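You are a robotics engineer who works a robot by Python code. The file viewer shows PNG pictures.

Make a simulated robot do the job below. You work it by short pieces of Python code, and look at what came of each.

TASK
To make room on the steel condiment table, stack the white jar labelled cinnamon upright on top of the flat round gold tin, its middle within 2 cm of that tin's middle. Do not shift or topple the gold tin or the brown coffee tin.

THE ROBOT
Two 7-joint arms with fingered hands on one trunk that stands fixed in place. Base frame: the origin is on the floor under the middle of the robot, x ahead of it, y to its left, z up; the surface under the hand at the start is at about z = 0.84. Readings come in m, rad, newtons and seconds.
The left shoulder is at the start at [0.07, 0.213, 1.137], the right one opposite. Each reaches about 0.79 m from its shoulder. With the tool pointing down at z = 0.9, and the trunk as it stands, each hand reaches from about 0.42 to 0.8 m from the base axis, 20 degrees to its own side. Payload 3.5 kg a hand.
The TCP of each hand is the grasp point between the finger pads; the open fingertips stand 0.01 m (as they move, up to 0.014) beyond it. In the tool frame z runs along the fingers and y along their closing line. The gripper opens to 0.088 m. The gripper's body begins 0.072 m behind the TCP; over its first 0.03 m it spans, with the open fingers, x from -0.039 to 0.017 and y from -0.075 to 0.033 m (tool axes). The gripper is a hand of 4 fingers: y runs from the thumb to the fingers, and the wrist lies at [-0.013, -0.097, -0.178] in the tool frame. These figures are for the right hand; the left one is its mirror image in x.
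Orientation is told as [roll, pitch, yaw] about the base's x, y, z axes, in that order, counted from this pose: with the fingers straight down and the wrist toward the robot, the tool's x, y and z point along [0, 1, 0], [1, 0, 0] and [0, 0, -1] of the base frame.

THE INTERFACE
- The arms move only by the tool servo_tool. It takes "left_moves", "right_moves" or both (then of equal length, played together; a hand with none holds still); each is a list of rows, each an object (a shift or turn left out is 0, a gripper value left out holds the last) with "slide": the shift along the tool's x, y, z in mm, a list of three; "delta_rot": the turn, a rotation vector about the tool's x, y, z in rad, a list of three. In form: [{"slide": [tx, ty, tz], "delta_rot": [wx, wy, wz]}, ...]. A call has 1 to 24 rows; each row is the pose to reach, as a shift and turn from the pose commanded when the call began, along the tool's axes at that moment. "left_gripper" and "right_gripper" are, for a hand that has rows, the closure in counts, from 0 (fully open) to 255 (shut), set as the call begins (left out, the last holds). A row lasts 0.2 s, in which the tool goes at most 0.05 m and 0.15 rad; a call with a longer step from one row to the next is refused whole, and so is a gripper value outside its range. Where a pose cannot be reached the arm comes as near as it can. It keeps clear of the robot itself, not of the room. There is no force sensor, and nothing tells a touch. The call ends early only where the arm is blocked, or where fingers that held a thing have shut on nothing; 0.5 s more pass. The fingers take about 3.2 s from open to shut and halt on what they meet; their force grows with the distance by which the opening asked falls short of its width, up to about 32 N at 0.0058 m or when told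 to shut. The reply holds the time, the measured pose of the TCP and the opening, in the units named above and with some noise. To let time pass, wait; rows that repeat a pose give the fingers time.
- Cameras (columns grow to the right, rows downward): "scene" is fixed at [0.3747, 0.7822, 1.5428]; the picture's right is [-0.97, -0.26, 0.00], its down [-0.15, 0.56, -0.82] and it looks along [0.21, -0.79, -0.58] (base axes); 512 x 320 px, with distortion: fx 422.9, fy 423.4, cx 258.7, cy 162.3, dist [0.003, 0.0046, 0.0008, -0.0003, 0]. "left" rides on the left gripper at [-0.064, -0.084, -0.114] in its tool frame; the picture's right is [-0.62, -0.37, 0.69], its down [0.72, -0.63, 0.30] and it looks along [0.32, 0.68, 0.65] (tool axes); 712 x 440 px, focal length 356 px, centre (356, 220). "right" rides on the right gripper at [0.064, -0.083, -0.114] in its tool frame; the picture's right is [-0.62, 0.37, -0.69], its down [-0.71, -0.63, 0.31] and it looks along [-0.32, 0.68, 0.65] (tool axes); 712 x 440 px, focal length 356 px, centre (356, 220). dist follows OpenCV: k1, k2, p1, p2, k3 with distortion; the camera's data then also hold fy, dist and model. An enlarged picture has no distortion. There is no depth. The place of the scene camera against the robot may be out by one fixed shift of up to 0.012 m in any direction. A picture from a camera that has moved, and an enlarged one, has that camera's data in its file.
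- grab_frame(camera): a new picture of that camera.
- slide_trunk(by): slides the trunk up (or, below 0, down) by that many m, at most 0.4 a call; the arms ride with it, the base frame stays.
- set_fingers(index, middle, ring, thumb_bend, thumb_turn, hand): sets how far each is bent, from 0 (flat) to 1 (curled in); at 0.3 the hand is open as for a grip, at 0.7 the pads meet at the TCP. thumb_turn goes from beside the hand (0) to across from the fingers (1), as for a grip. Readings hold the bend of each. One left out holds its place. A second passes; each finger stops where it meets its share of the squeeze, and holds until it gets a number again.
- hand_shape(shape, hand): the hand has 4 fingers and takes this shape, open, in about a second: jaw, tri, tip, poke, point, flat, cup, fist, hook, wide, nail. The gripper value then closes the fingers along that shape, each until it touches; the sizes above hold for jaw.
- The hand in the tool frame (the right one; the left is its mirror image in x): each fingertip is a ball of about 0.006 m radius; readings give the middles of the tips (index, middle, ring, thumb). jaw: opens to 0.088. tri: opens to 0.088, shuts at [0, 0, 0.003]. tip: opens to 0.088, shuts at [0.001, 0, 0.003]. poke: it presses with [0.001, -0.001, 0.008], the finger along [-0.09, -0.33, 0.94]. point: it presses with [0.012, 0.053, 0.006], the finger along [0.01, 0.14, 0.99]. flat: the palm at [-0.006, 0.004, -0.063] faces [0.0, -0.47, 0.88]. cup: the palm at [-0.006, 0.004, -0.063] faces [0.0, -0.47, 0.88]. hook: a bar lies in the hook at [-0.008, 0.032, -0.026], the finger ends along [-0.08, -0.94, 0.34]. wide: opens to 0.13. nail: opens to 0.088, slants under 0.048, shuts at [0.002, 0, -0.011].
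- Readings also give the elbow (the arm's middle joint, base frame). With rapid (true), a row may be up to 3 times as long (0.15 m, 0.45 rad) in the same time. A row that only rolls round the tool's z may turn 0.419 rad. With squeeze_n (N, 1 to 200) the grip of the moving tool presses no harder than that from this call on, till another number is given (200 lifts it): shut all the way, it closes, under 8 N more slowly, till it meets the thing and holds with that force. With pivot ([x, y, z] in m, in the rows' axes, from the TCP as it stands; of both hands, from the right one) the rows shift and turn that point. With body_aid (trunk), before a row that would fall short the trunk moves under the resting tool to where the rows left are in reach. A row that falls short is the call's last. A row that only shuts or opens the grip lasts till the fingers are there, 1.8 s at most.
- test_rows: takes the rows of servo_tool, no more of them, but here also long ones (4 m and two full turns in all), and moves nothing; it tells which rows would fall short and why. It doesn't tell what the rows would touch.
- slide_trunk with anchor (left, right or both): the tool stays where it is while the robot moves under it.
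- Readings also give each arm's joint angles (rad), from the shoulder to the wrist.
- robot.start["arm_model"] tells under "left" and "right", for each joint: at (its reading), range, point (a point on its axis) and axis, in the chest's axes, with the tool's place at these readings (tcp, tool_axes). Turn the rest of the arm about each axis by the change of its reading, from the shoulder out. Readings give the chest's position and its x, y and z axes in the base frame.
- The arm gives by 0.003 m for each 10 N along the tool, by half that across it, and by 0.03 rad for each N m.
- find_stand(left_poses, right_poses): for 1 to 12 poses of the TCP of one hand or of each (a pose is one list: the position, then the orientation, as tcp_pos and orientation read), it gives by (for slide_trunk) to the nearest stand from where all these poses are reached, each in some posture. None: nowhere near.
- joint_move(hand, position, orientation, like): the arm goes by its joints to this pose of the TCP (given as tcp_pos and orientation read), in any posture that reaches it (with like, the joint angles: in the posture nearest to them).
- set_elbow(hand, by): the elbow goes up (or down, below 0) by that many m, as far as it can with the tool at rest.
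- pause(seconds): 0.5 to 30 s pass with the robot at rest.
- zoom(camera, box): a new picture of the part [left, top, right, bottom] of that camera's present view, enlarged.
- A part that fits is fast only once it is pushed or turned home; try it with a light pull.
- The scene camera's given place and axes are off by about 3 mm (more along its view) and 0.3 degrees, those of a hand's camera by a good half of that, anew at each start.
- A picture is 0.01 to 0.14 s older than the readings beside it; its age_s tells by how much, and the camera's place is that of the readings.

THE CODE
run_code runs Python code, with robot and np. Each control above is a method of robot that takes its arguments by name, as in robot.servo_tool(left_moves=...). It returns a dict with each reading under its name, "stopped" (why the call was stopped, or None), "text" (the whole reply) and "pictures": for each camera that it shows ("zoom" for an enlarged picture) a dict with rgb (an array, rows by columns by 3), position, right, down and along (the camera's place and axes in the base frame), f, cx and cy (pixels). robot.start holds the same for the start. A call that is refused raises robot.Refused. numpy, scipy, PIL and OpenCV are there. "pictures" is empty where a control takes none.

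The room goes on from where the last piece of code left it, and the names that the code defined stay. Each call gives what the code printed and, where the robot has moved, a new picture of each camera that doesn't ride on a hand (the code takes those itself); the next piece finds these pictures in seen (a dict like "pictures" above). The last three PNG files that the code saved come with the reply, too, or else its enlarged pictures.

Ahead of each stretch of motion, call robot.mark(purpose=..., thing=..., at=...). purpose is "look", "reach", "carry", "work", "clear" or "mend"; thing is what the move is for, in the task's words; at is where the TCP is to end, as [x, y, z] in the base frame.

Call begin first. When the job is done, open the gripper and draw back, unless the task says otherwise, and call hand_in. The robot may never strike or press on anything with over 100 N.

Request:
begin()

```text
The code runs in /workdir/runs/start0.
time: 0.0
left_tcp_pos: [0.3919, 0.3697, 1.256]
left_orientation: [-0.001, 0.003, -0.001]
left_opening: 0.0877
left_shape: jaw
left_bend: [0.3, 0.3, 0.3, 0.3, 0.97]
left_fingertips: [[-0.005, 0.0483, 0.0015], [0.0097, 0.0501, 0.0029], [0.0233, 0.0498, 0.0005], [0.0, -0.05, 0.0013]]
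left_joint angles: [2.964, -0.192, -1.194, 1.688, -1.269, -0.7, 0.108]
left_elbow: [0.1359, 0.1851, 1.4229]
right_tcp_pos: [0.5617, 0.0032, 1.2588]
right_orientation: [-0.002, 0.003, 0.0]
right_opening: 0.0878
right_shape: jaw
right_bend: [0.3, 0.3, 0.3, 0.3, 0.97]
right_fingertips: [[0.0047, 0.0489, 0.0023], [-0.0091, 0.0501, 0.0025], [-0.0229, 0.0504, -0.0004], [-0.0004, -0.0495, 0.0016]]
right_joint angles: [2.686, -0.248, 0.602, 0.937, 0.824, -0.97, -0.229]
right_elbow: [0.2147, -0.1255, 1.3782]
trunk travel left (down, up): [-0.7, 0.14]
chest position: [0.0026, 0.0014, 1.1354]
chest axes: [[1.0, -0.0002, -0.0024], [0.0002, 1.0, -0.0011], [0.0024, 0.0011, 1.0]]
at 0 s; pictures: scene
```

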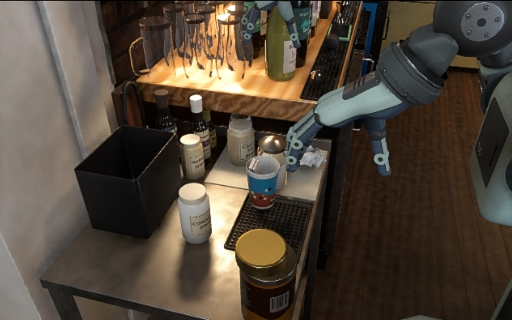

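```python
from PIL import Image
import json
print({k:v for k,v in robot.start.items() if k not in('pictures','text')})
def save(p,name,scale=1):
    im=Image.fromarray(np.asarray(p['rgb']).astype('uint8'))
    if scale!=1: im=im.resize((int(im.width*scale),int(im.height*scale)),Image.LANCZOS)
    im.save(name)
S=robot.grab_frame(camera='scene')['pictures']['scene']
print({k:v for k,v in S.items() if k!='rgb'})
save(S,'scene.png',2.5)
L0=robot.grab_frame(camera='left')['pictures']['left'];save(L0,'l0.png',1.5)
R0=robot.grab_frame(camera='right')['pictures']['right'];save(R0,'r0.png',1.5)
print({k:v for k,v in L0.items() if k!='rgb'})
print({k:v for k,v in R0.items() if k!='rgb'})
```

```text
{'stopped': None, 'time': 0.0, 'left_tcp_pos': [0.3919, 0.3697, 1.256], 'left_orientation': [-0.001, 0.003, -0.001], 'left_opening': 0.0877, 'left_shape': 'jaw', 'left_bend': [0.3, 0.3, 0.3, 0.3, 0.97], 'left_fingertips': [[-0.005, 0.0483, 0.0015], [0.0097, 0.0501, 0.0029], [0.0233, 0.0498, 0.0005], [0.0, -0.05, 0.0013]], 'left_joint angles': [2.964, -0.192, -1.194, 1.688, -1.269, -0.7, 0.108], 'left_elbow': [0.1359, 0.1851, 1.4229], 'right_tcp_pos': [0.5617, 0.0032, 1.2588], 'right_orientation': [-0.002, 0.003, 0.0], 'right_opening': 0.0878, 'right_shape': 'jaw', 'right_bend': [0.3, 0.3, 0.3, 0.3, 0.97], 'right_fingertips': [[0.0047, 0.0489, 0.0023], [-0.0091, 0.0501, 0.0025], [-0.0229, 0.0504, -0.0004], [-0.0004, -0.0495, 0.0016]], 'right_joint angles': [2.686, -0.248, 0.602, 0.937, 0.824, -0.97, -0.229], 'right_elbow': [0.2147, -0.1255, 1.3782], 'trunk travel left (down, up)': [-0.7, 0.14], 'chest position': [0.0026, 0.0014, 1.1354], 'chest axes': [[1.0, -0.0002, -0.0024], [0.0002, 1.0, -0.0011], [0.0024, 0.0011, 1.0]], 'arm_model': {'left': {'at': [2.96392, -0.19146, -1.19293, 1.68756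, -1.26903, -0.69988, 0.10804], 'range': [[-1.15192, 2.96706], [-0.40143, 2.56563], [-2.56563, 2.56563], [0.03491, 2.51327], [-1.46608, 1.46608], [-2.00713, 2.00713], [-3.00197, 3.00197]], 'point': [[0.0672, 0.1441, 0.0005], [0.0672, 0.2116, 0.0006], [0.0824, 0.1947, 0.0861], [0.1291, 0.1816, 0.289], [0.2177, 0.3849, 0.3165], [0.288, 0.3799, 0.3005], [0.3213, 0.3799, 0.2567]], 'axis': [[0.0, -1.0, -0.0011], [-0.9847, -0.0002, 0.1743], [-0.1711, 0.1913, -0.9665], [-0.903, 0.3619, 0.2315], [0.2159, -0.0837, 0.9728], [-0.0863, -0.9941, -0.0664], [-0.6049, -0.0007, 0.7963]], 'slides': [False, False, False, False, False, False, False], 'tcp': [0.3856, 0.3674, 0.123], 'tool_axes': [[0.0004, 1.0, 0.0011], [1.0, -0.0004, 0.0039], [0.0039, 0.0011, -1.0]]}, 'right': {'at': [2.68589, -0.24801, 0.60196, 0.93689, 0.82327, -0.9704, -0.22794], 'range': [[-1.15192, 2.96706], [-0.40143, 2.56563], [-2.56563, 2.56563], [0.03491, 2.51327], [-1.46608, 1.46608], [-2.00713, 2.00713], [-3.00197, 3.00197]], 'point': [[0.0672, -0.1467, 0.0002], [0.0672, -0.2141, 0.0001], [0.1048, -0.1925, 0.0773], [0.2122, -0.1261, 0.2433], [0.3875, 0.0004, 0.2997], [0.4585, -0.0131, 0.3023], [0.4918, -0.013, 0.2586]], 'axis': [[0.0, -1.0, -0.0011], [0.899, 0.0005, -0.4379], [0.4244, 0.2446, 0.8718], [-0.5977, 0.7989, 0.0669], [0.0609, 0.1284, -0.9898], [-0.18, -0.974, -0.1375], [0.6049, 0.0006, -0.7963]], 'slides': [False, False, False, False, False, False, False], 'tcp': [0.5561, -0.0003, 0.1249], 'tool_axes': [[0.0, 1.0, 0.0008], [1.0, 0.0, 0.0038], [0.0038, 0.0008, -1.0]]}}}
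{'position': array([0.3747, 0.7822, 1.5428]), 'right': array([-0.9662, -0.2579,  0.    ]), 'down': array([-0.1484,  0.5561, -0.8178]), 'along': array([ 0.2109, -0.7901, -0.5755]), 'f': 422.9, 'cx': 258.7, 'cy': 162.3, 'fy': 423.4, 'dist': array([ 0.003 ,  0.0046,  0.0008, -0.0003,  0.    ]), 'model': 'radial', 'age_s': 0.072}
{'position': array([0.31  , 0.3044, 1.3704]), 'right': array([-0.369 , -0.6196, -0.6928]), 'down': array([-0.6297,  0.7149, -0.3039]), 'along': array([ 0.6835,  0.3241, -0.654 ]), 'f': 355.7, 'cx': 356.0, 'cy': 220.0, 'age_s': 0.033}
{'position': array([0.4796, 0.0663, 1.3723]), 'right': array([ 0.3694, -0.6187,  0.6934]), 'down': array([-0.6311, -0.7147, -0.3015]), 'along': array([ 0.6821, -0.3263, -0.6544]), 'f': 355.7, 'cx': 356.0, 'cy': 220.0, 'age_s': 0.028}
at 0 s; pictures: scene.png, l0.png, r0.png
```

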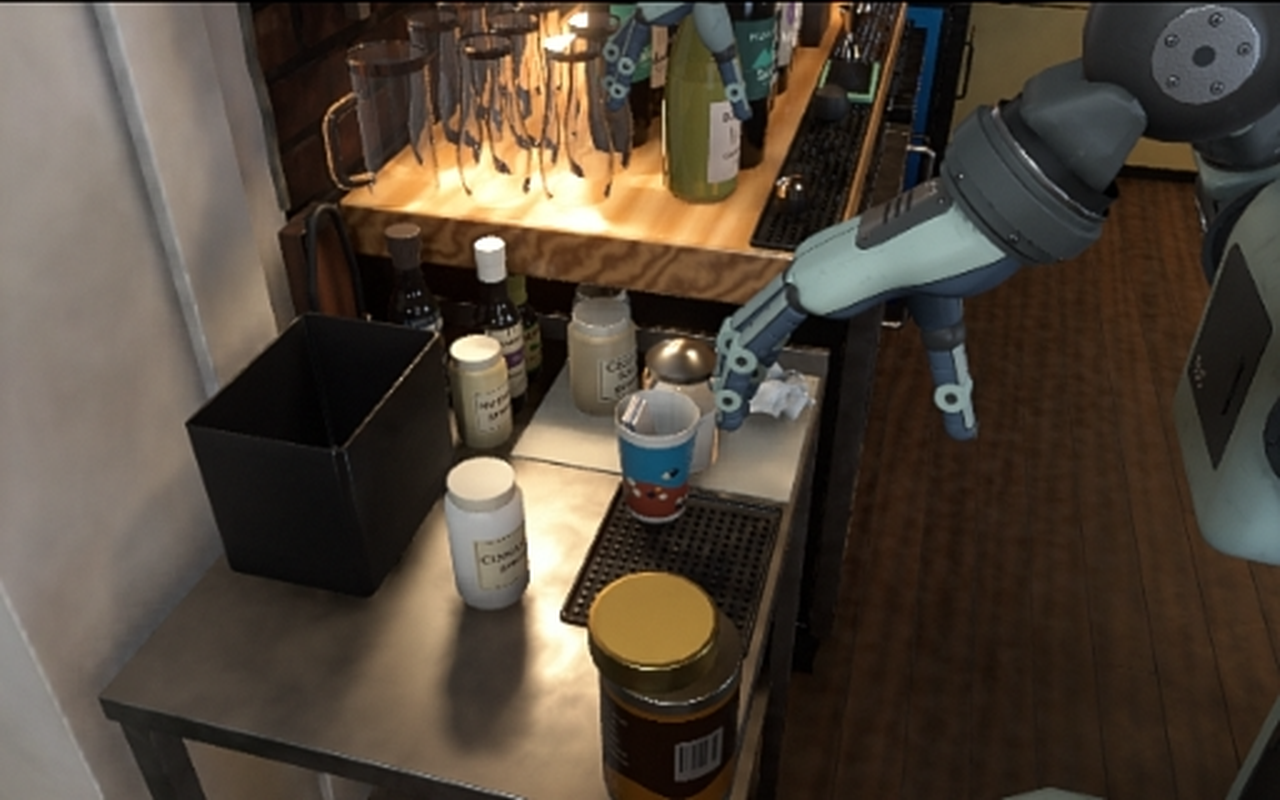

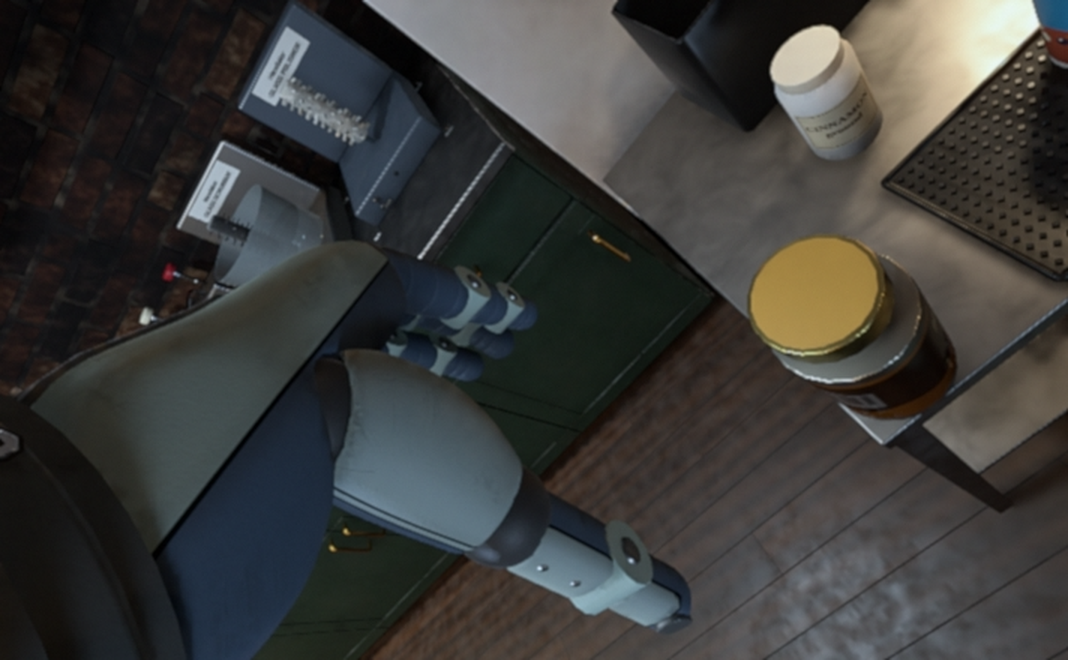

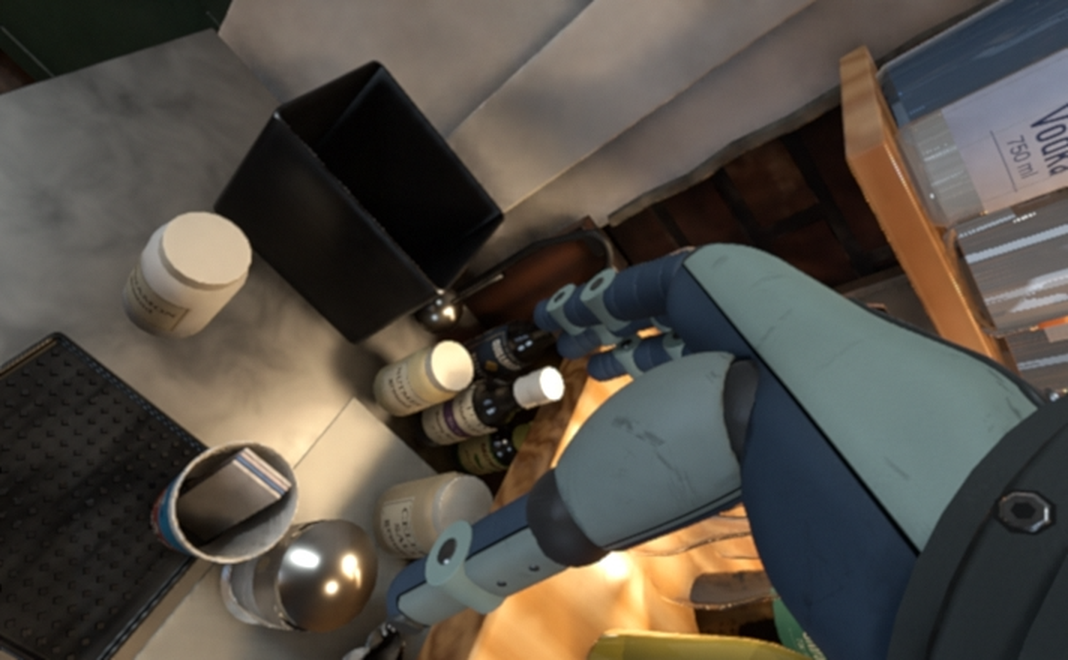

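```python
def Z(cam,box,name):
    p=robot.zoom(camera=cam,box=box)['pictures']['zoom']
    print(name,p['rgb'].shape,{k:v for k,v in p.items() if k!='rgb'})
    save(p,name+'.png');return p
zs=Z('scene',[160,170,240,250],'zs')
zl=Z('left',[490,0,610,120],'zl')
zr=Z('right',[65,120,185,240],'zr')
```

```text
zs (320, 512, 3) {'position': array([0.3747, 0.7822, 1.5428]), 'right': array([-0.9662, -0.2579,  0.    ]), 'down': array([-0.1484,  0.5561, -0.8178]), 'along': array([ 0.2109, -0.7901, -0.5755]), 'f': 1694.2, 'cx': 490.9, 'cy': -30.9, 'age_s': 0.072}
zl (440, 712, 3) {'position': array([0.31  , 0.3044, 1.3704]), 'right': array([-0.369 , -0.6196, -0.6928]), 'down': array([-0.6297,  0.7149, -0.3039]), 'along': array([ 0.6835,  0.3241, -0.654 ]), 'f': 1304.4, 'cx': -355.3, 'cy': 806.7, 'age_s': 0.033}
zr (440, 712, 3) {'position': array([0.4796, 0.0663, 1.3723]), 'right': array([ 0.3694, -0.6187,  0.6934]), 'down': array([-0.6311, -0.7147, -0.3015]), 'along': array([ 0.6821, -0.3263, -0.6544]), 'f': 1304.4, 'cx': 1203.0, 'cy': 366.7, 'age_s': 0.028}
at 0 s; pictures: zs.png, zl.png, zr.png
```

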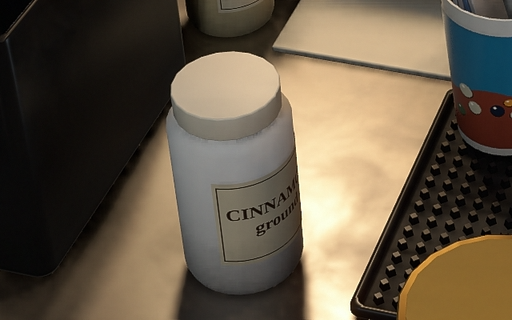

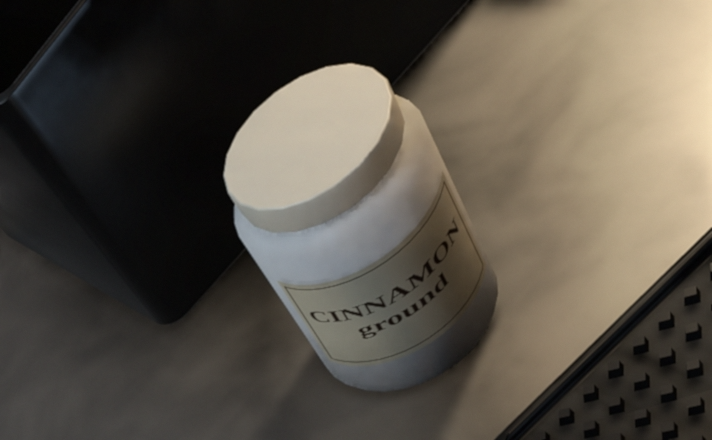

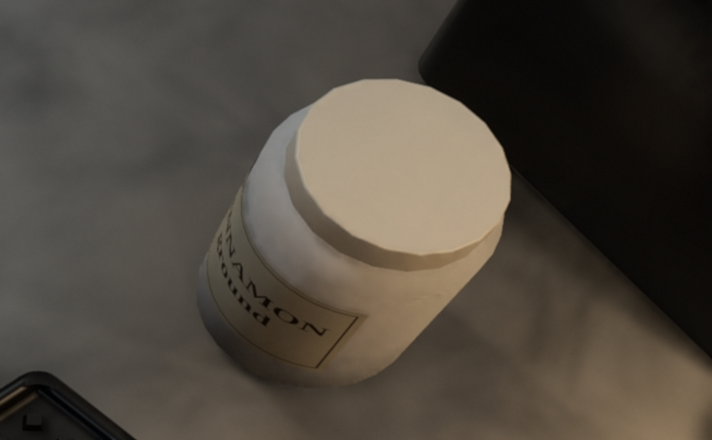

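```python
ts=Z('scene',[215,220,315,320],'ts')
tl=Z('left',[490,145,650,305],'tl')
```

```text
ts (320, 512, 3) {'position': array([0.3747, 0.7822, 1.5428]), 'right': array([-0.9662, -0.2579,  0.    ]), 'down': array([-0.1484,  0.5561, -0.8178]), 'along': array([ 0.2109, -0.7901, -0.5755]), 'f': 1357.3, 'cx': 235.7, 'cy': -185.1, 'age_s': 0.072}
tl (440, 712, 3) {'position': array([0.31  , 0.3044, 1.3704]), 'right': array([-0.369 , -0.6196, -0.6928]), 'down': array([-0.6297,  0.7149, -0.3039]), 'along': array([ 0.6835,  0.3241, -0.654 ]), 'f': 978.3, 'cx': -232.5, 'cy': 206.2, 'age_s': 0.033}
at 0 s; pictures: ts.png, tl.png
```

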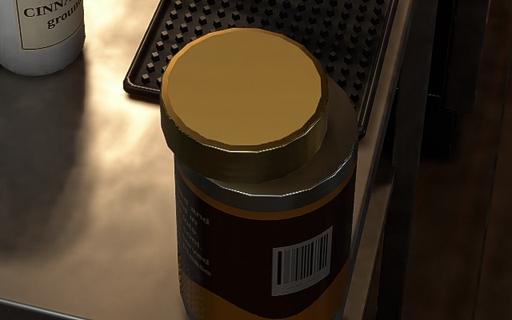

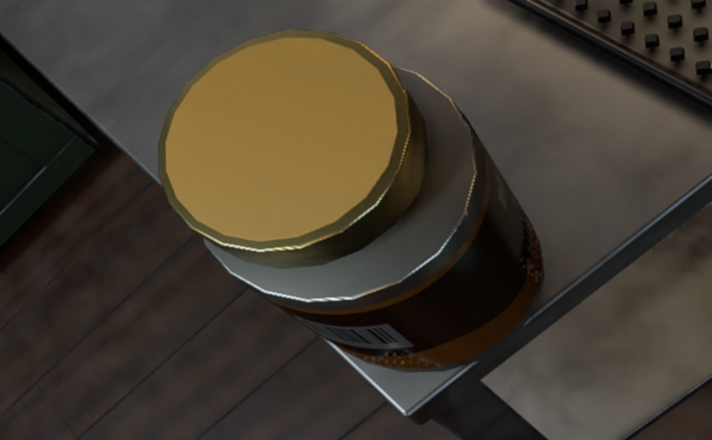

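```python
import cv2
from scipy.optimize import least_squares
def ray(p,u,v):
    d=np.array(p['along'])+np.array(p['right'])*(u-p['cx'])/p['f']+np.array(p['down'])*(v-p['cy'])/p.get('fy',p['f'])
    return np.array(p['position']),d/np.linalg.norm(d)
def proj(p,X):
    X=np.atleast_2d(X)-np.array(p['position'])
    z=X@np.array(p['along'])
    return np.c_[p['cx']+p['f']*(X@np.array(p['right']))/z,p['cy']+p.get('fy',p['f'])*(X@np.array(p['down']))/z]
def onz(p,u,v,z):
    o,d=ray(p,u,v);return o+d*(z-o[2])/d[2]
def tri(obs):
    A=np.zeros((3,3));b=np.zeros(3);rs=[]
    for p,u,v in obs:
        o,d=ray(p,u,v);M=np.eye(3)-np.outer(d,d);A+=M;b+=M@o;rs.append((o,M))
    X=np.linalg.solve(A,b)
    return X,[round(float(np.linalg.norm(M@(X-o))),4) for o,M in rs]
def flood(p,seed,tol):
    im=cv2.GaussianBlur(np.asarray(p['rgb']).astype('uint8'),(3,3),0)
    m=np.zeros((im.shape[0]+2,im.shape[1]+2),'uint8')
    cv2.floodFill(im.copy(),m,seed,0,(tol,)*3,(tol,)*3,4|cv2.FLOODFILL_MASK_ONLY|cv2.FLOODFILL_FIXED_RANGE|(255<<8))
    m=m[1:-1,1:-1]
    m=cv2.morphologyEx(m,cv2.MORPH_OPEN,cv2.getStructuringElement(cv2.MORPH_ELLIPSE,(21,21)))
    c=max(cv2.findContours(m,cv2.RETR_EXTERNAL,cv2.CHAIN_APPROX_NONE)[0],key=len)
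    return c[:,0,:].astype(float)
cs={}
ims=[]
for n,p,seed,tol in [('zs',zs,(225,85),24),('zl',zl,(310,135),18),('zr',zr,(400,165),14),('ts',ts,(245,85),16),('tl',tl,(280,140),16)]:
    c=flood(p,seed,tol);cs[n]=c
    e=cv2.fitEllipse(c.astype('float32'));print(n,e)
    im=np.asarray(p['rgb']).astype('uint8').copy()
    for q in c.astype(int): im[q[1],q[0]]=(255,0,0)
    cc=np.array(e[0]).astype(int)
    im=cv2.copyMakeBorder(im,200,200,200,200,0)[cc[1]+50:cc[1]+350,cc[0]+50:cc[0]+350]
    ims.append(im)
Image.fromarray(np.hstack(ims)).save('seg.png')
E={n:cv2.fitEllipse(c.astype('float32'))[0] for n,c in cs.items()}
print(tri([(zs,*E['zs']),(zl,*E['zl']),(zr,*E['zr'])]))
print(tri([(zl,*E['zl']),(zr,*E['zr'])]))
print(tri([(ts,*E['ts']),(tl,*E['tl'])]))
def fitc(obs,x0):
    def res(x):
        r=[]
        for p,c in obs:
            P=np.array([onz(p,u,v,x[2]) for u,v in c[::4]])
            r+=list(np.hypot(P[:,0]-x[0],P[:,1]-x[1])-x[3])
        return np.array(r)
    s=least_squares(res,x0);return s.x.round(4),np.std(s.fun).round(5)
print(fitc([(zs,cs['zs']),(zl,cs['zl']),(zr,cs['zr'])],[.6,.2,.95,.025]))
print(fitc([(zl,cs['zl']),(zr,cs['zr'])],[.6,.2,.95,.025]))
print(fitc([(ts,cs['ts']),(tl,cs['tl'])],[.5,.3,1.0,.04]))
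```

```text
zs ((350.63226318359375, 103.57798767089844), (67.89403533935547, 128.66761779785156), 115.12213897705078)
zl ((307.91961669921875, 136.10330200195312), (106.84256744384766, 188.99502563476562), 52.78896713256836)
zr ((403.071533203125, 166.56240844726562), (162.62864685058594, 218.8019256591797), 112.26472473144531)
ts ((243.42857360839844, 87.4316177368164), (113.39360046386719, 152.33367919921875), 90.0794677734375)
tl ((280.3880310058594, 138.90843200683594), (192.26113891601562, 235.94854736328125), 65.08241271972656)
(array([0.65629478, 0.13717657, 0.99139388]), [0.0379, 0.0176, 0.0268])
(array([0.70027431, 0.13198253, 0.96317613]), [0.0021, 0.0021])
(array([0.50393557, 0.28659023, 1.00485537]), [0.0016, 0.0016])
(array([0.656 , 0.1866, 0.9715, 0.0696]), np.float64(0.01741))
(array([0.7012, 0.1313, 0.9635, 0.0283]), np.float64(0.00182))
(array([0.5052, 0.2882, 1.0081, 0.0402]), np.float64(0.0018))
at 0 s; pictures: seg.png
```

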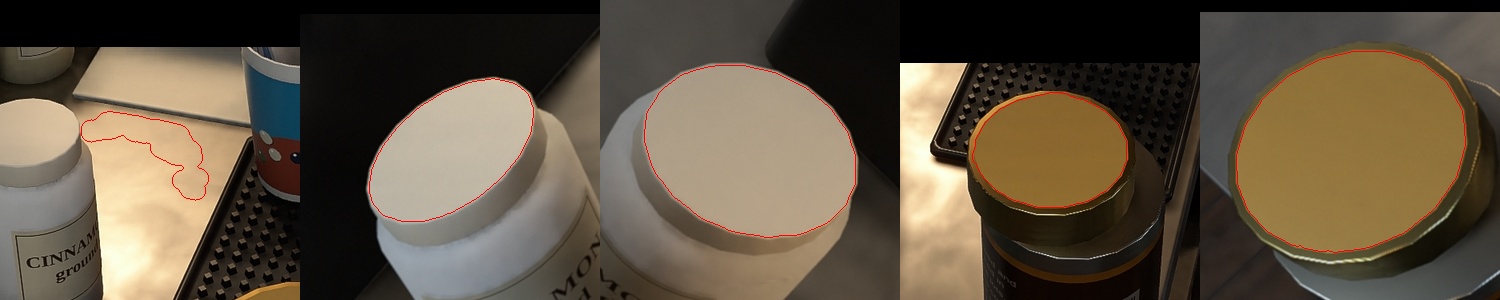

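```python
print(tri([(zs,225.5,86),(zl,*E['zl']),(zr,*E['zr'])]))
print(tri([(zs,225.5,86),(zl,*E['zl'])]))
print(tri([(zs,225.5,86),(zr,*E['zr'])]))
def circ(x,y,z,r,n=90):
    t=np.linspace(0,2*np.pi,n);return np.c_[x+r*np.cos(t),y+r*np.sin(t),np.full(n,z)]
def over(p,cl,s=1):
    im=np.asarray(p['rgb']).astype('uint8').copy()
    im=cv2.resize(im,None,fx=s,fy=s,interpolation=cv2.INTER_CUBIC)
    for c in cl:
        q=(proj(p,circ(*c))+.5)*s-.5
        cv2.polylines(im,[(q*16).astype('int32')],False,(0,255,0),1,cv2.LINE_AA,4)
    return im
def pad(im,h): return cv2.copyMakeBorder(im,0,h-im.shape[0],0,0,0)
ims=[]
for p,e in [(zs,(225.5,86)),(zl,E['zl']),(zr,E['zr'])]:
    c=onz(p,*e,0.963);print(c)
    ims.append(pad(over(p,[(c[0],c[1],.963,.029),(c[0],c[1],.947,.029),(c[0],c[1],.935,.035),(c[0],c[1],.848,.035),(c[0],c[1],.84,.031)]),440))
Image.fromarray(np.hstack([ims[0][:,100:400],ims[1][:,150:600],ims[2][:,150:600]])).resize((1800,660)).save('o.png')
ims=[]
for p,e in [(ts,E['ts']),(tl,E['tl'])]:
    c=onz(p,*e,1.005);print(c)
    ims.append(pad(over(p,[(c[0],c[1],1.005,.040),(c[0],c[1],1.003,.044),(c[0],c[1],.98,.044)]),440))
Image.fromarray(np.hstack(ims)).resize((1836,660)).save('o2.png')
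```

```text
(array([0.6978606 , 0.13208922, 0.96540203]), [0.0014, 0.0028, 0.0018])
(array([0.6948339 , 0.13617422, 0.9699294 ]), [0.001, 0.001])
(array([0.6974589 , 0.1305773 , 0.96406196]), [0.0003, 0.0003])
[0.69767942 0.12954963 0.963     ]
[0.70282829 0.13259223 0.963     ]
[0.69839418 0.13077376 0.963     ]
[0.50237015 0.2878746  1.005     ]
[0.50561206 0.28609597 1.005     ]
at 0 s; pictures: o.png, o2.png
```

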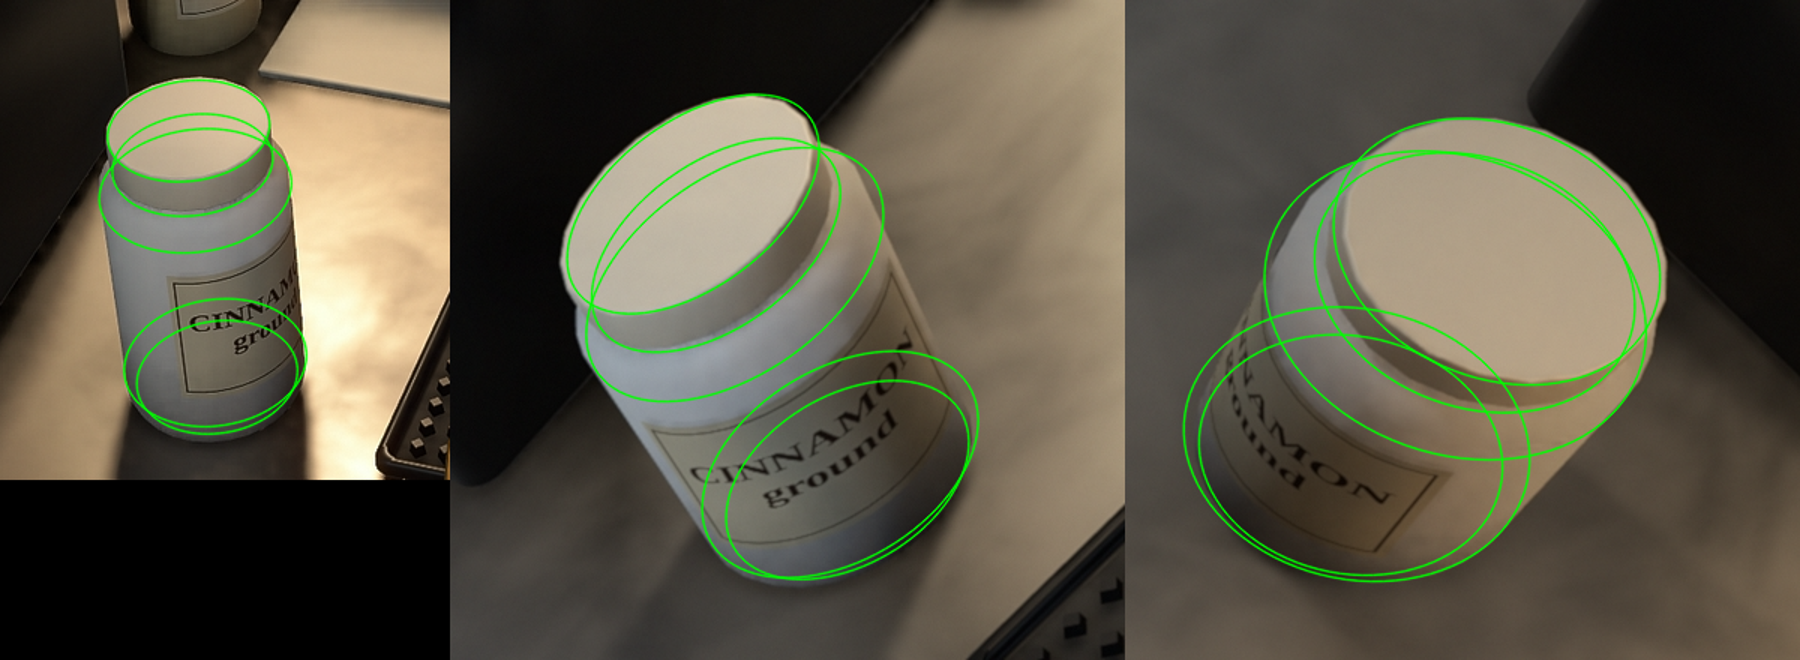

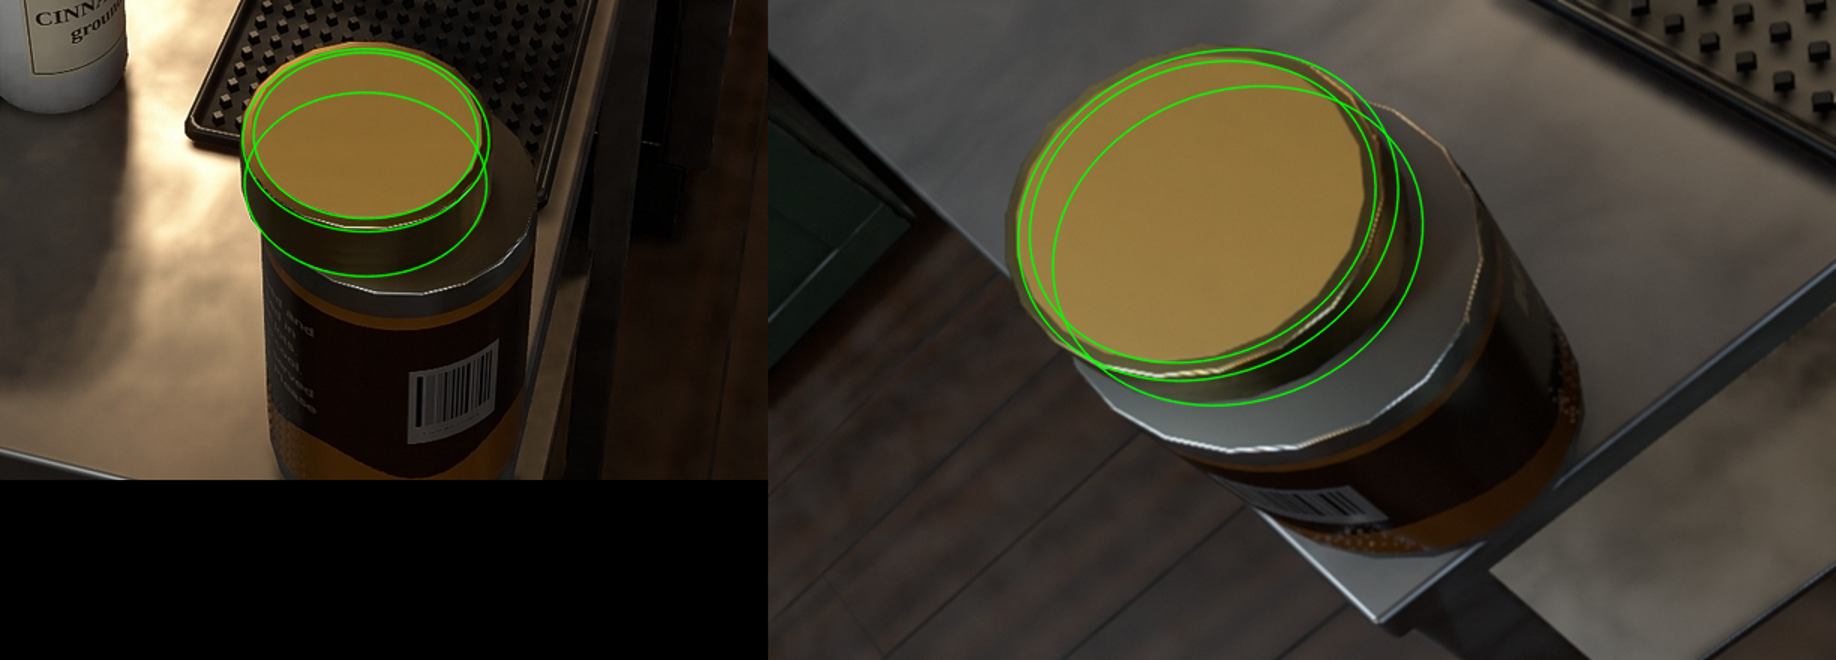

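```python
a=Z('scene',[60,110,300,260],'a')
b=Z('left',[400,0,712,200],'b')
c_=Z('right',[0,20,360,260],'c')
save(a,'a.png',2);save(b,'b.png',2);save(c_,'c.png',2)
```

```text
a (320, 512, 3) {'position': array([0.3747, 0.7822, 1.5428]), 'right': array([-0.9662, -0.2579,  0.    ]), 'down': array([-0.1484,  0.5561, -0.8178]), 'along': array([ 0.2109, -0.7901, -0.5755]), 'f': 903.0, 'cx': 423.7, 'cy': 111.6, 'age_s': 0.072}
b (440, 712, 3) {'position': array([0.31  , 0.3044, 1.3704]), 'right': array([-0.369 , -0.6196, -0.6928]), 'down': array([-0.6297,  0.7149, -0.3039]), 'along': array([ 0.6835,  0.3241, -0.654 ]), 'f': 782.6, 'cx': -71.2, 'cy': 484.0, 'age_s': 0.033}
c (440, 712, 3) {'position': array([0.4796, 0.0663, 1.3723]), 'right': array([ 0.3694, -0.6187,  0.6934]), 'down': array([-0.6311, -0.7147, -0.3015]), 'along': array([ 0.6821, -0.3263, -0.6544]), 'f': 652.2, 'cx': 652.7, 'cy': 366.7, 'age_s': 0.028}
at 0 s; pictures: a.png, b.png, c.png
```

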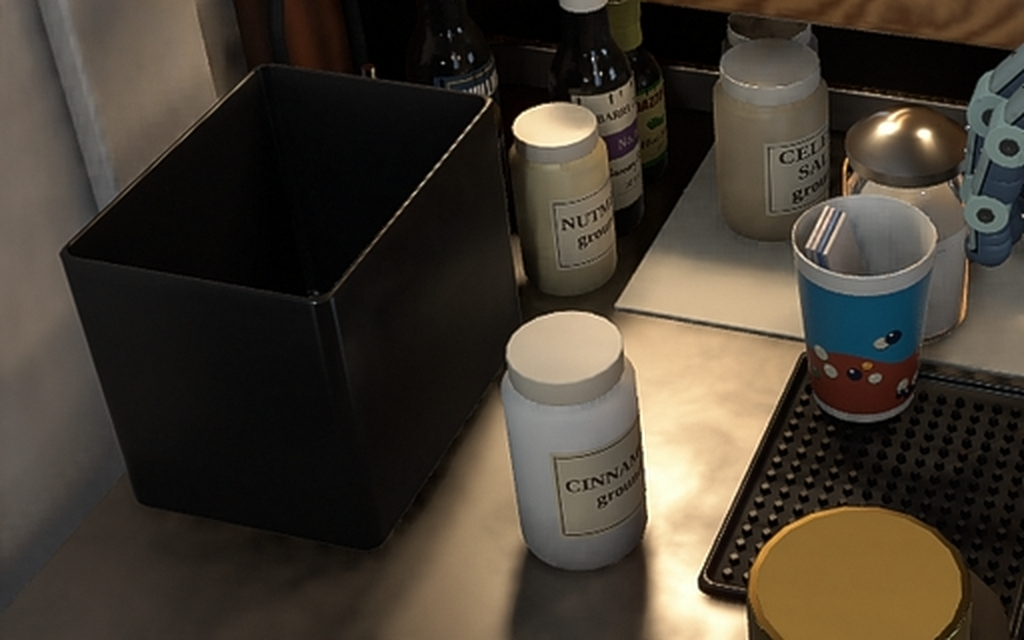

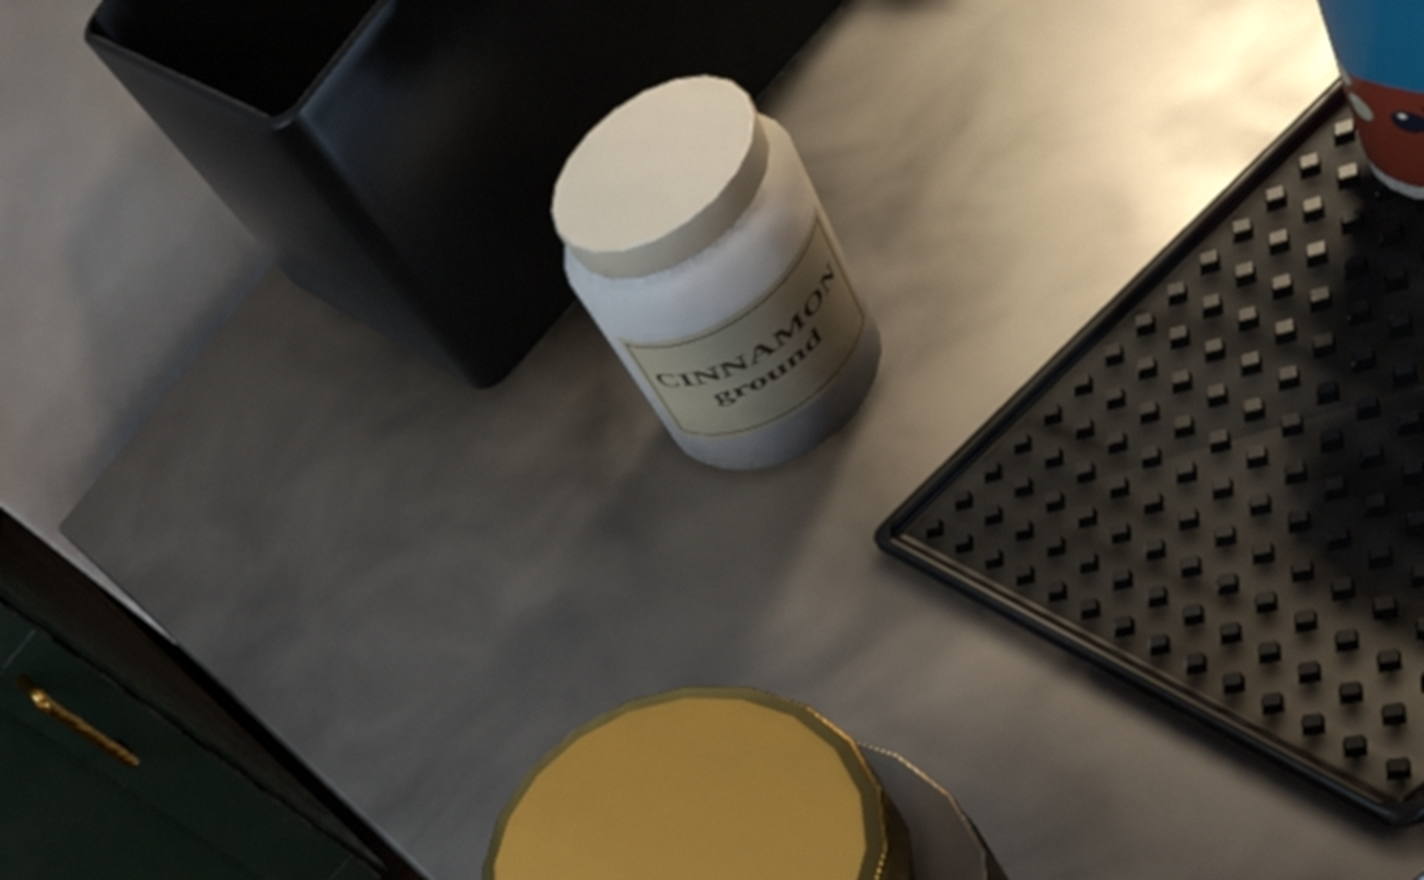

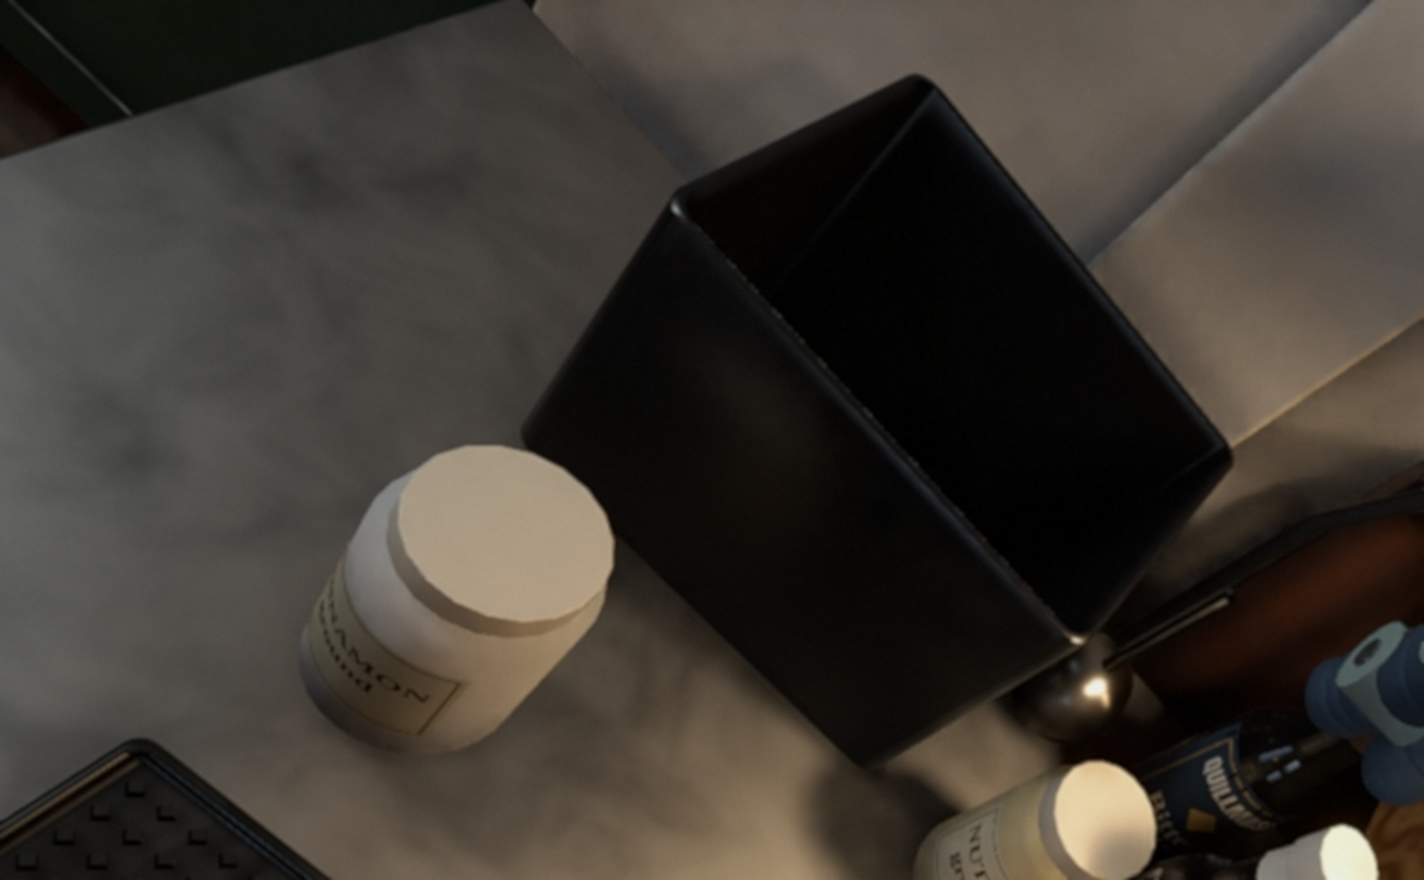

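```python
def h(p,u,v): return (p,(u+.5)/2-.5,(v+.5)/2-.5)
print('bin top near-left',tri([h(a,320,298),h(b,285,122),h(c_,678,205)]))
print('bin top near-right',tri([h(a,490,99),h(c_,1076,640)]))
print('bin bottom',tri([h(a,372,548),h(b,485,387),h(c_,522,438)]))
print('mat corner',tri([h(a,706,581),h(b,885,536),h(c_,140,748)]))
print('table corner',tri([(S,103/2.5,697/2.5),h(b,60,528),(R0,214/1.5,28/1.5)]))
print('cup',tri([h(a,864,236),(R0,235/1.5,502/1.5)]))
print('label corner',tri([h(a,555,458),h(b,627,344)]),tri([h(a,563,535),h(b,682,431)]))
from scipy.spatial.transform import Rotation as Rot
B0=np.array([[0,1,0],[1,0,0],[0,0,-1.]]).T
def Rof(o): return Rot.from_euler('xyz',o).as_matrix()@B0
def oof(R): return Rot.from_matrix(R@B0.T).as_euler('xyz')
for yaw in [0,-.25,-.5,-.8]:
    print(yaw,robot.find_stand(left_poses=[[.699,.131,.925,0,0,yaw],[.699,.131,1.05,0,0,yaw],[.505,.288,1.09,0,0,yaw],[.505,.288,1.2,0,0,yaw]])['text'])
```

```text
bin top near-left (array([0.80068479, 0.17825209, 1.00896984]), [0.0016, 0.003, 0.0025])
bin top near-right (array([ 0.79651772, -0.01297746,  1.01165268]), [0.0003, 0.0003])
bin bottom (array([0.80126348, 0.17925904, 0.84267221]), [0.0012, 0.0049, 0.0039])
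mat corner (array([0.6213915 , 0.15874167, 0.84627895]), [0.0033, 0.004, 0.0023])
table corner (array([0.96672234, 0.33650303, 0.8361239 ]), [0.0025, 0.0035, 0.0023])
cup (array([ 0.5774041 , -0.00978258,  0.9593316 ]), [0.0006, 0.0006])
label corner (array([0.69054671, 0.17044365, 0.92747999]), [0.0014, 0.0014]) (array([0.69148249, 0.17066134, 0.87381392]), [0.0014, 0.0014])
0 by: 0.0
-0.25 by: 0.0
-0.5 by: 0.0
-0.8 by: None
at 0 s; pictures: scene
```

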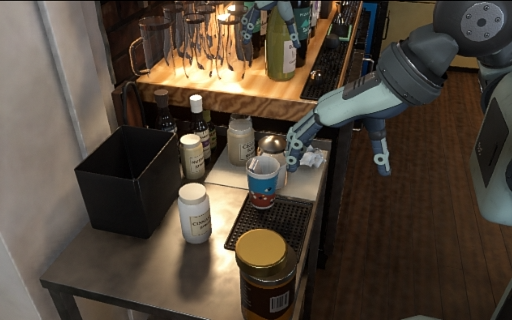

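```python
from scipy.spatial.transform import Slerp
from math import comb
def bez(P,n,ease=True):
    P=np.array(P,float);k=len(P)-1
    t=np.linspace(0,1,400)
    C=sum(comb(k,i)*((1-t)**(k-i)*t**i)[:,None]*P[i] for i in range(k+1))
    s=np.r_[0,np.cumsum(np.linalg.norm(np.diff(C,axis=0),axis=1))];s/=s[-1]
    u=np.arange(1,n+1)/n
    if ease: u=u*u*(3-2*u)
    return np.c_[[np.interp(u,s,C[:,j]) for j in range(3)]].T,u
def rows(p0,R0_,pts,us,R1):
    rv=Rot.from_matrix(R0_.T@R1).as_rotvec()
    return [{'slide':(R0_.T@(p-p0)*1000).round(2).tolist(),'delta_rot':(rv*u).round(5).tolist()} for p,u in zip(pts,us)]
cp=np.array(robot.start['left_tcp_pos']);cR=Rof(robot.start['left_orientation'])
J=np.array([.699,.1315]);T=np.array([.504,.288])
for yaw in [-.15,-.3]:
    R1=Rof([0,0,yaw])
    off=(R1@np.array([.004,0,0]))[:2]
    g=J-off;t=T-off
    pts,us=bez([cp,[.58,.25,1.2],[*g,1.12],[*g,1.0]],12)
    pts=np.vstack([pts,[*g,.928],[*g,1.0],[.66,.17,1.1],[.58,.23,1.125],[*t,1.125],[*t,1.09],[*t,1.2]]);us=np.r_[us,np.ones(7)]
    print(robot.test_rows(left_moves=rows(cp,cR,pts,us,R1))['text'])
```

```text
every row is in reach
left fingertips at the last pose, as now bent (base frame): [[0.55, 0.271, 1.2], [0.553, 0.285, 1.199], [0.555, 0.299, 1.202], [0.453, 0.291, 1.201]]
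every row is in reach
left fingertips at the last pose, as now bent (base frame): [[0.547, 0.264, 1.2], [0.552, 0.277, 1.199], [0.556, 0.291, 1.202], [0.454, 0.298, 1.201]]
at 0 s; pictures: scene
```

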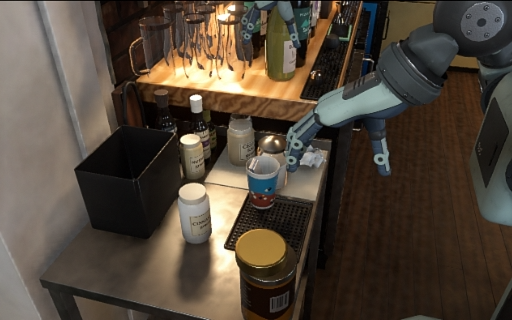

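```python
yaw=-.3;R1=Rof([0,0,yaw]);off=(R1@np.array([.004,0,0]))[:2];g=J-off
def go(P,n,R=None,ease=True,**kw):
    global cp,cR,last
    R=cR if R is None else R
    pts,us=bez([cp]+list(P),n,ease)
    r=robot.servo_tool(left_moves=rows(cp,cR,pts,us,R),**kw)
    cp=pts[-1].copy();cR=R;last=r
    print({k:r[k] for k in r if k.startswith('left') or k in('stopped','time','chest position')})
    return r
robot.mark(purpose='reach',thing='white jar labelled cinnamon',at=[float(g[0]),float(g[1]),.928])
r=go([[.58,.25,1.2],[*g,1.12],[*g,1.0]],16,R1,left_gripper=0)
L1=robot.grab_frame(camera='left')['pictures']['left']
Image.fromarray(over(L1,[(*J,.964,.029),(*J,.937,.034),(*J,.846,.034)],2)).save('l1.png')
s1=Z('scene',[130,120,290,260],'s1');save(s1,'s1.png',2)
```

```text
{'stopped': None, 'time': 4.2, 'left_tcp_pos': [0.6987, 0.1278, 1.0021], 'left_orientation': [0.005, -0.001, -0.299], 'left_opening': 0.0877, 'left_shape': 'jaw', 'left_bend': [0.3, 0.3, 0.3, 0.3, 0.97], 'left_fingertips': [[-0.005, 0.0483, 0.0015], [0.0097, 0.0501, 0.0029], [0.0233, 0.0498, 0.0005], [0.0, -0.05, 0.0013]], 'left_joint angles': [2.08, -0.267, -0.574, 0.925, -0.749, -0.325, 0.428], 'left_elbow': [0.3327, 0.1496, 1.2567], "left joints allow a turn about the tool's z of": [0.349, -0.175], 'chest position': [0.004, 0.0, 1.1364]}
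s1 (320, 512, 3) {'position': array([0.3747, 0.7822, 1.5428]), 'right': array([-0.9662, -0.2579,  0.    ]), 'down': array([-0.1484,  0.5561, -0.8178]), 'along': array([ 0.2109, -0.7901, -0.5755]), 'f': 968.2, 'cx': 367.3, 'cy': 96.6, 'age_s': 0.114}
at 4 s; pictures: scene, l1.png, s1.png
```

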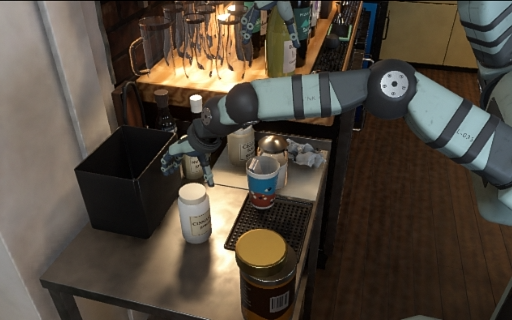

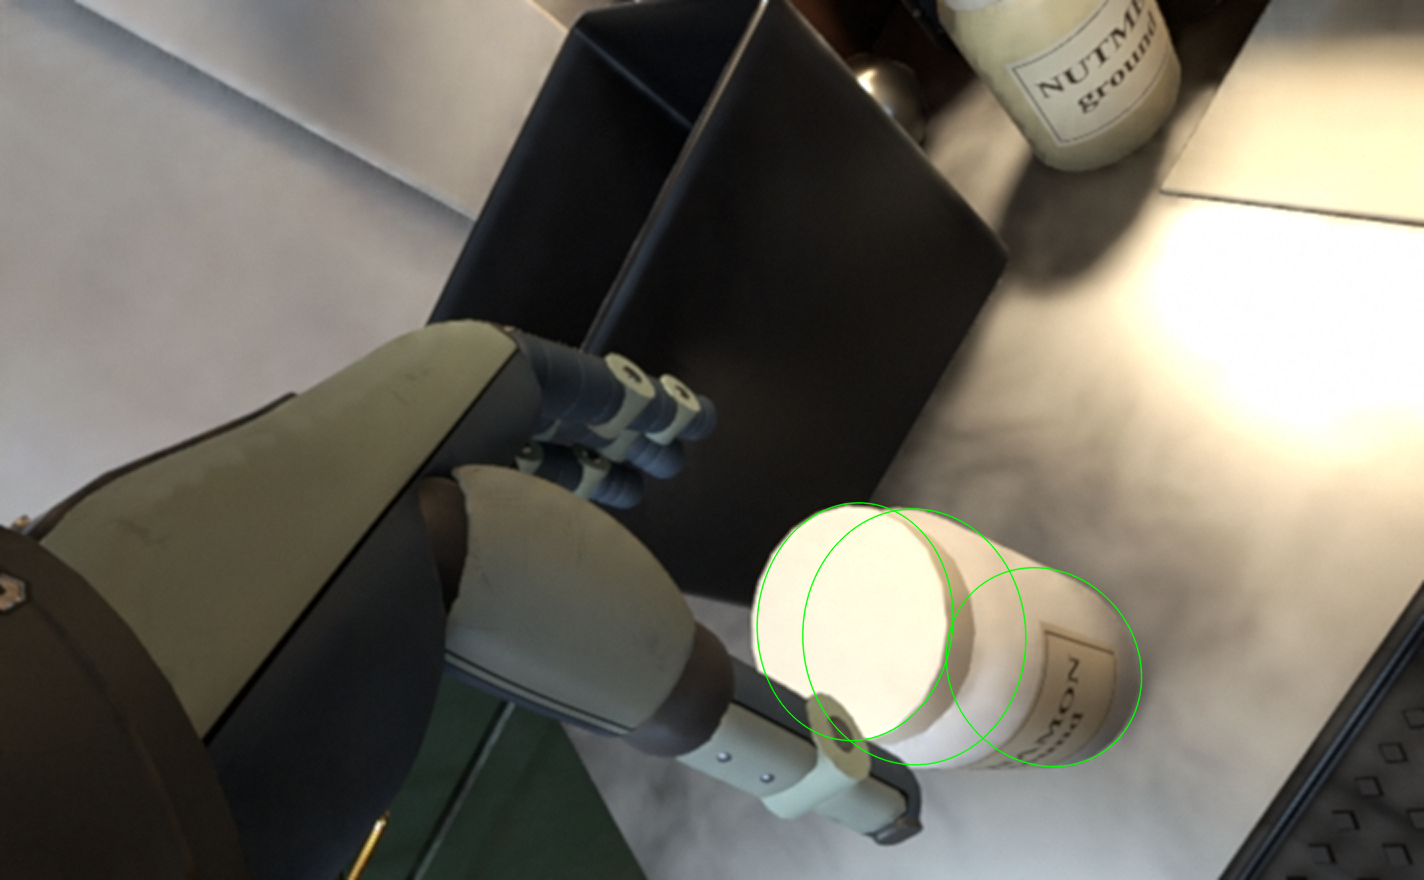

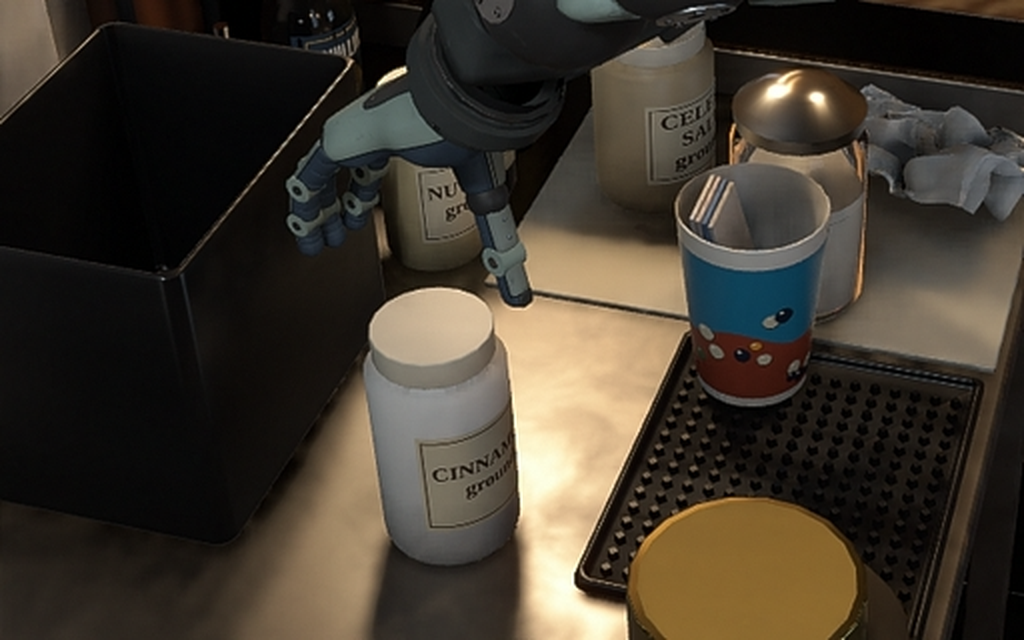

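```python
J=np.array([.699,.132]);g=J-off
r=go([[g[0]-.0005,g[1],.9265]],5)
L2=robot.grab_frame(camera='left')['pictures']['left']
Image.fromarray(over(L2,[(*J,.9645,.029),(*J,.937,.034),(*J,.846,.034)],2)).save('l2.png')
s2=Z('scene',[150,150,250,250],'s2');save(s2,'s2.png',2)
```

```text
{'stopped': None, 'time': 5.6, 'left_tcp_pos': [0.6972, 0.1274, 0.9299], 'left_orientation': [0.003, 0.0, -0.299], 'left_opening': 0.0877, 'left_shape': 'jaw', 'left_bend': [0.3, 0.3, 0.3, 0.3, 0.97], 'left_fingertips': [[-0.005, 0.0483, 0.0015], [0.0097, 0.0501, 0.0029], [0.0233, 0.0498, 0.0005], [0.0, -0.05, 0.0013]], 'left_joint angles': [1.95, -0.304, -0.62, 0.965, -0.695, -0.176, 0.414], 'left_elbow': [0.3445, 0.1415, 1.2202], "left joints allow a turn about the tool's z of": [0.349, -0.175], 'chest position': [0.004, 0.0, 1.1368]}
s2 (320, 512, 3) {'position': array([0.3747, 0.7822, 1.5428]), 'right': array([-0.9662, -0.2579,  0.    ]), 'down': array([-0.1484,  0.5561, -0.8178]), 'along': array([ 0.2109, -0.7901, -0.5755]), 'f': 1355.1, 'cx': 443.9, 'cy': 39.3, 'age_s': 0.071}
at 6 s; pictures: scene, l2.png, s2.png
```

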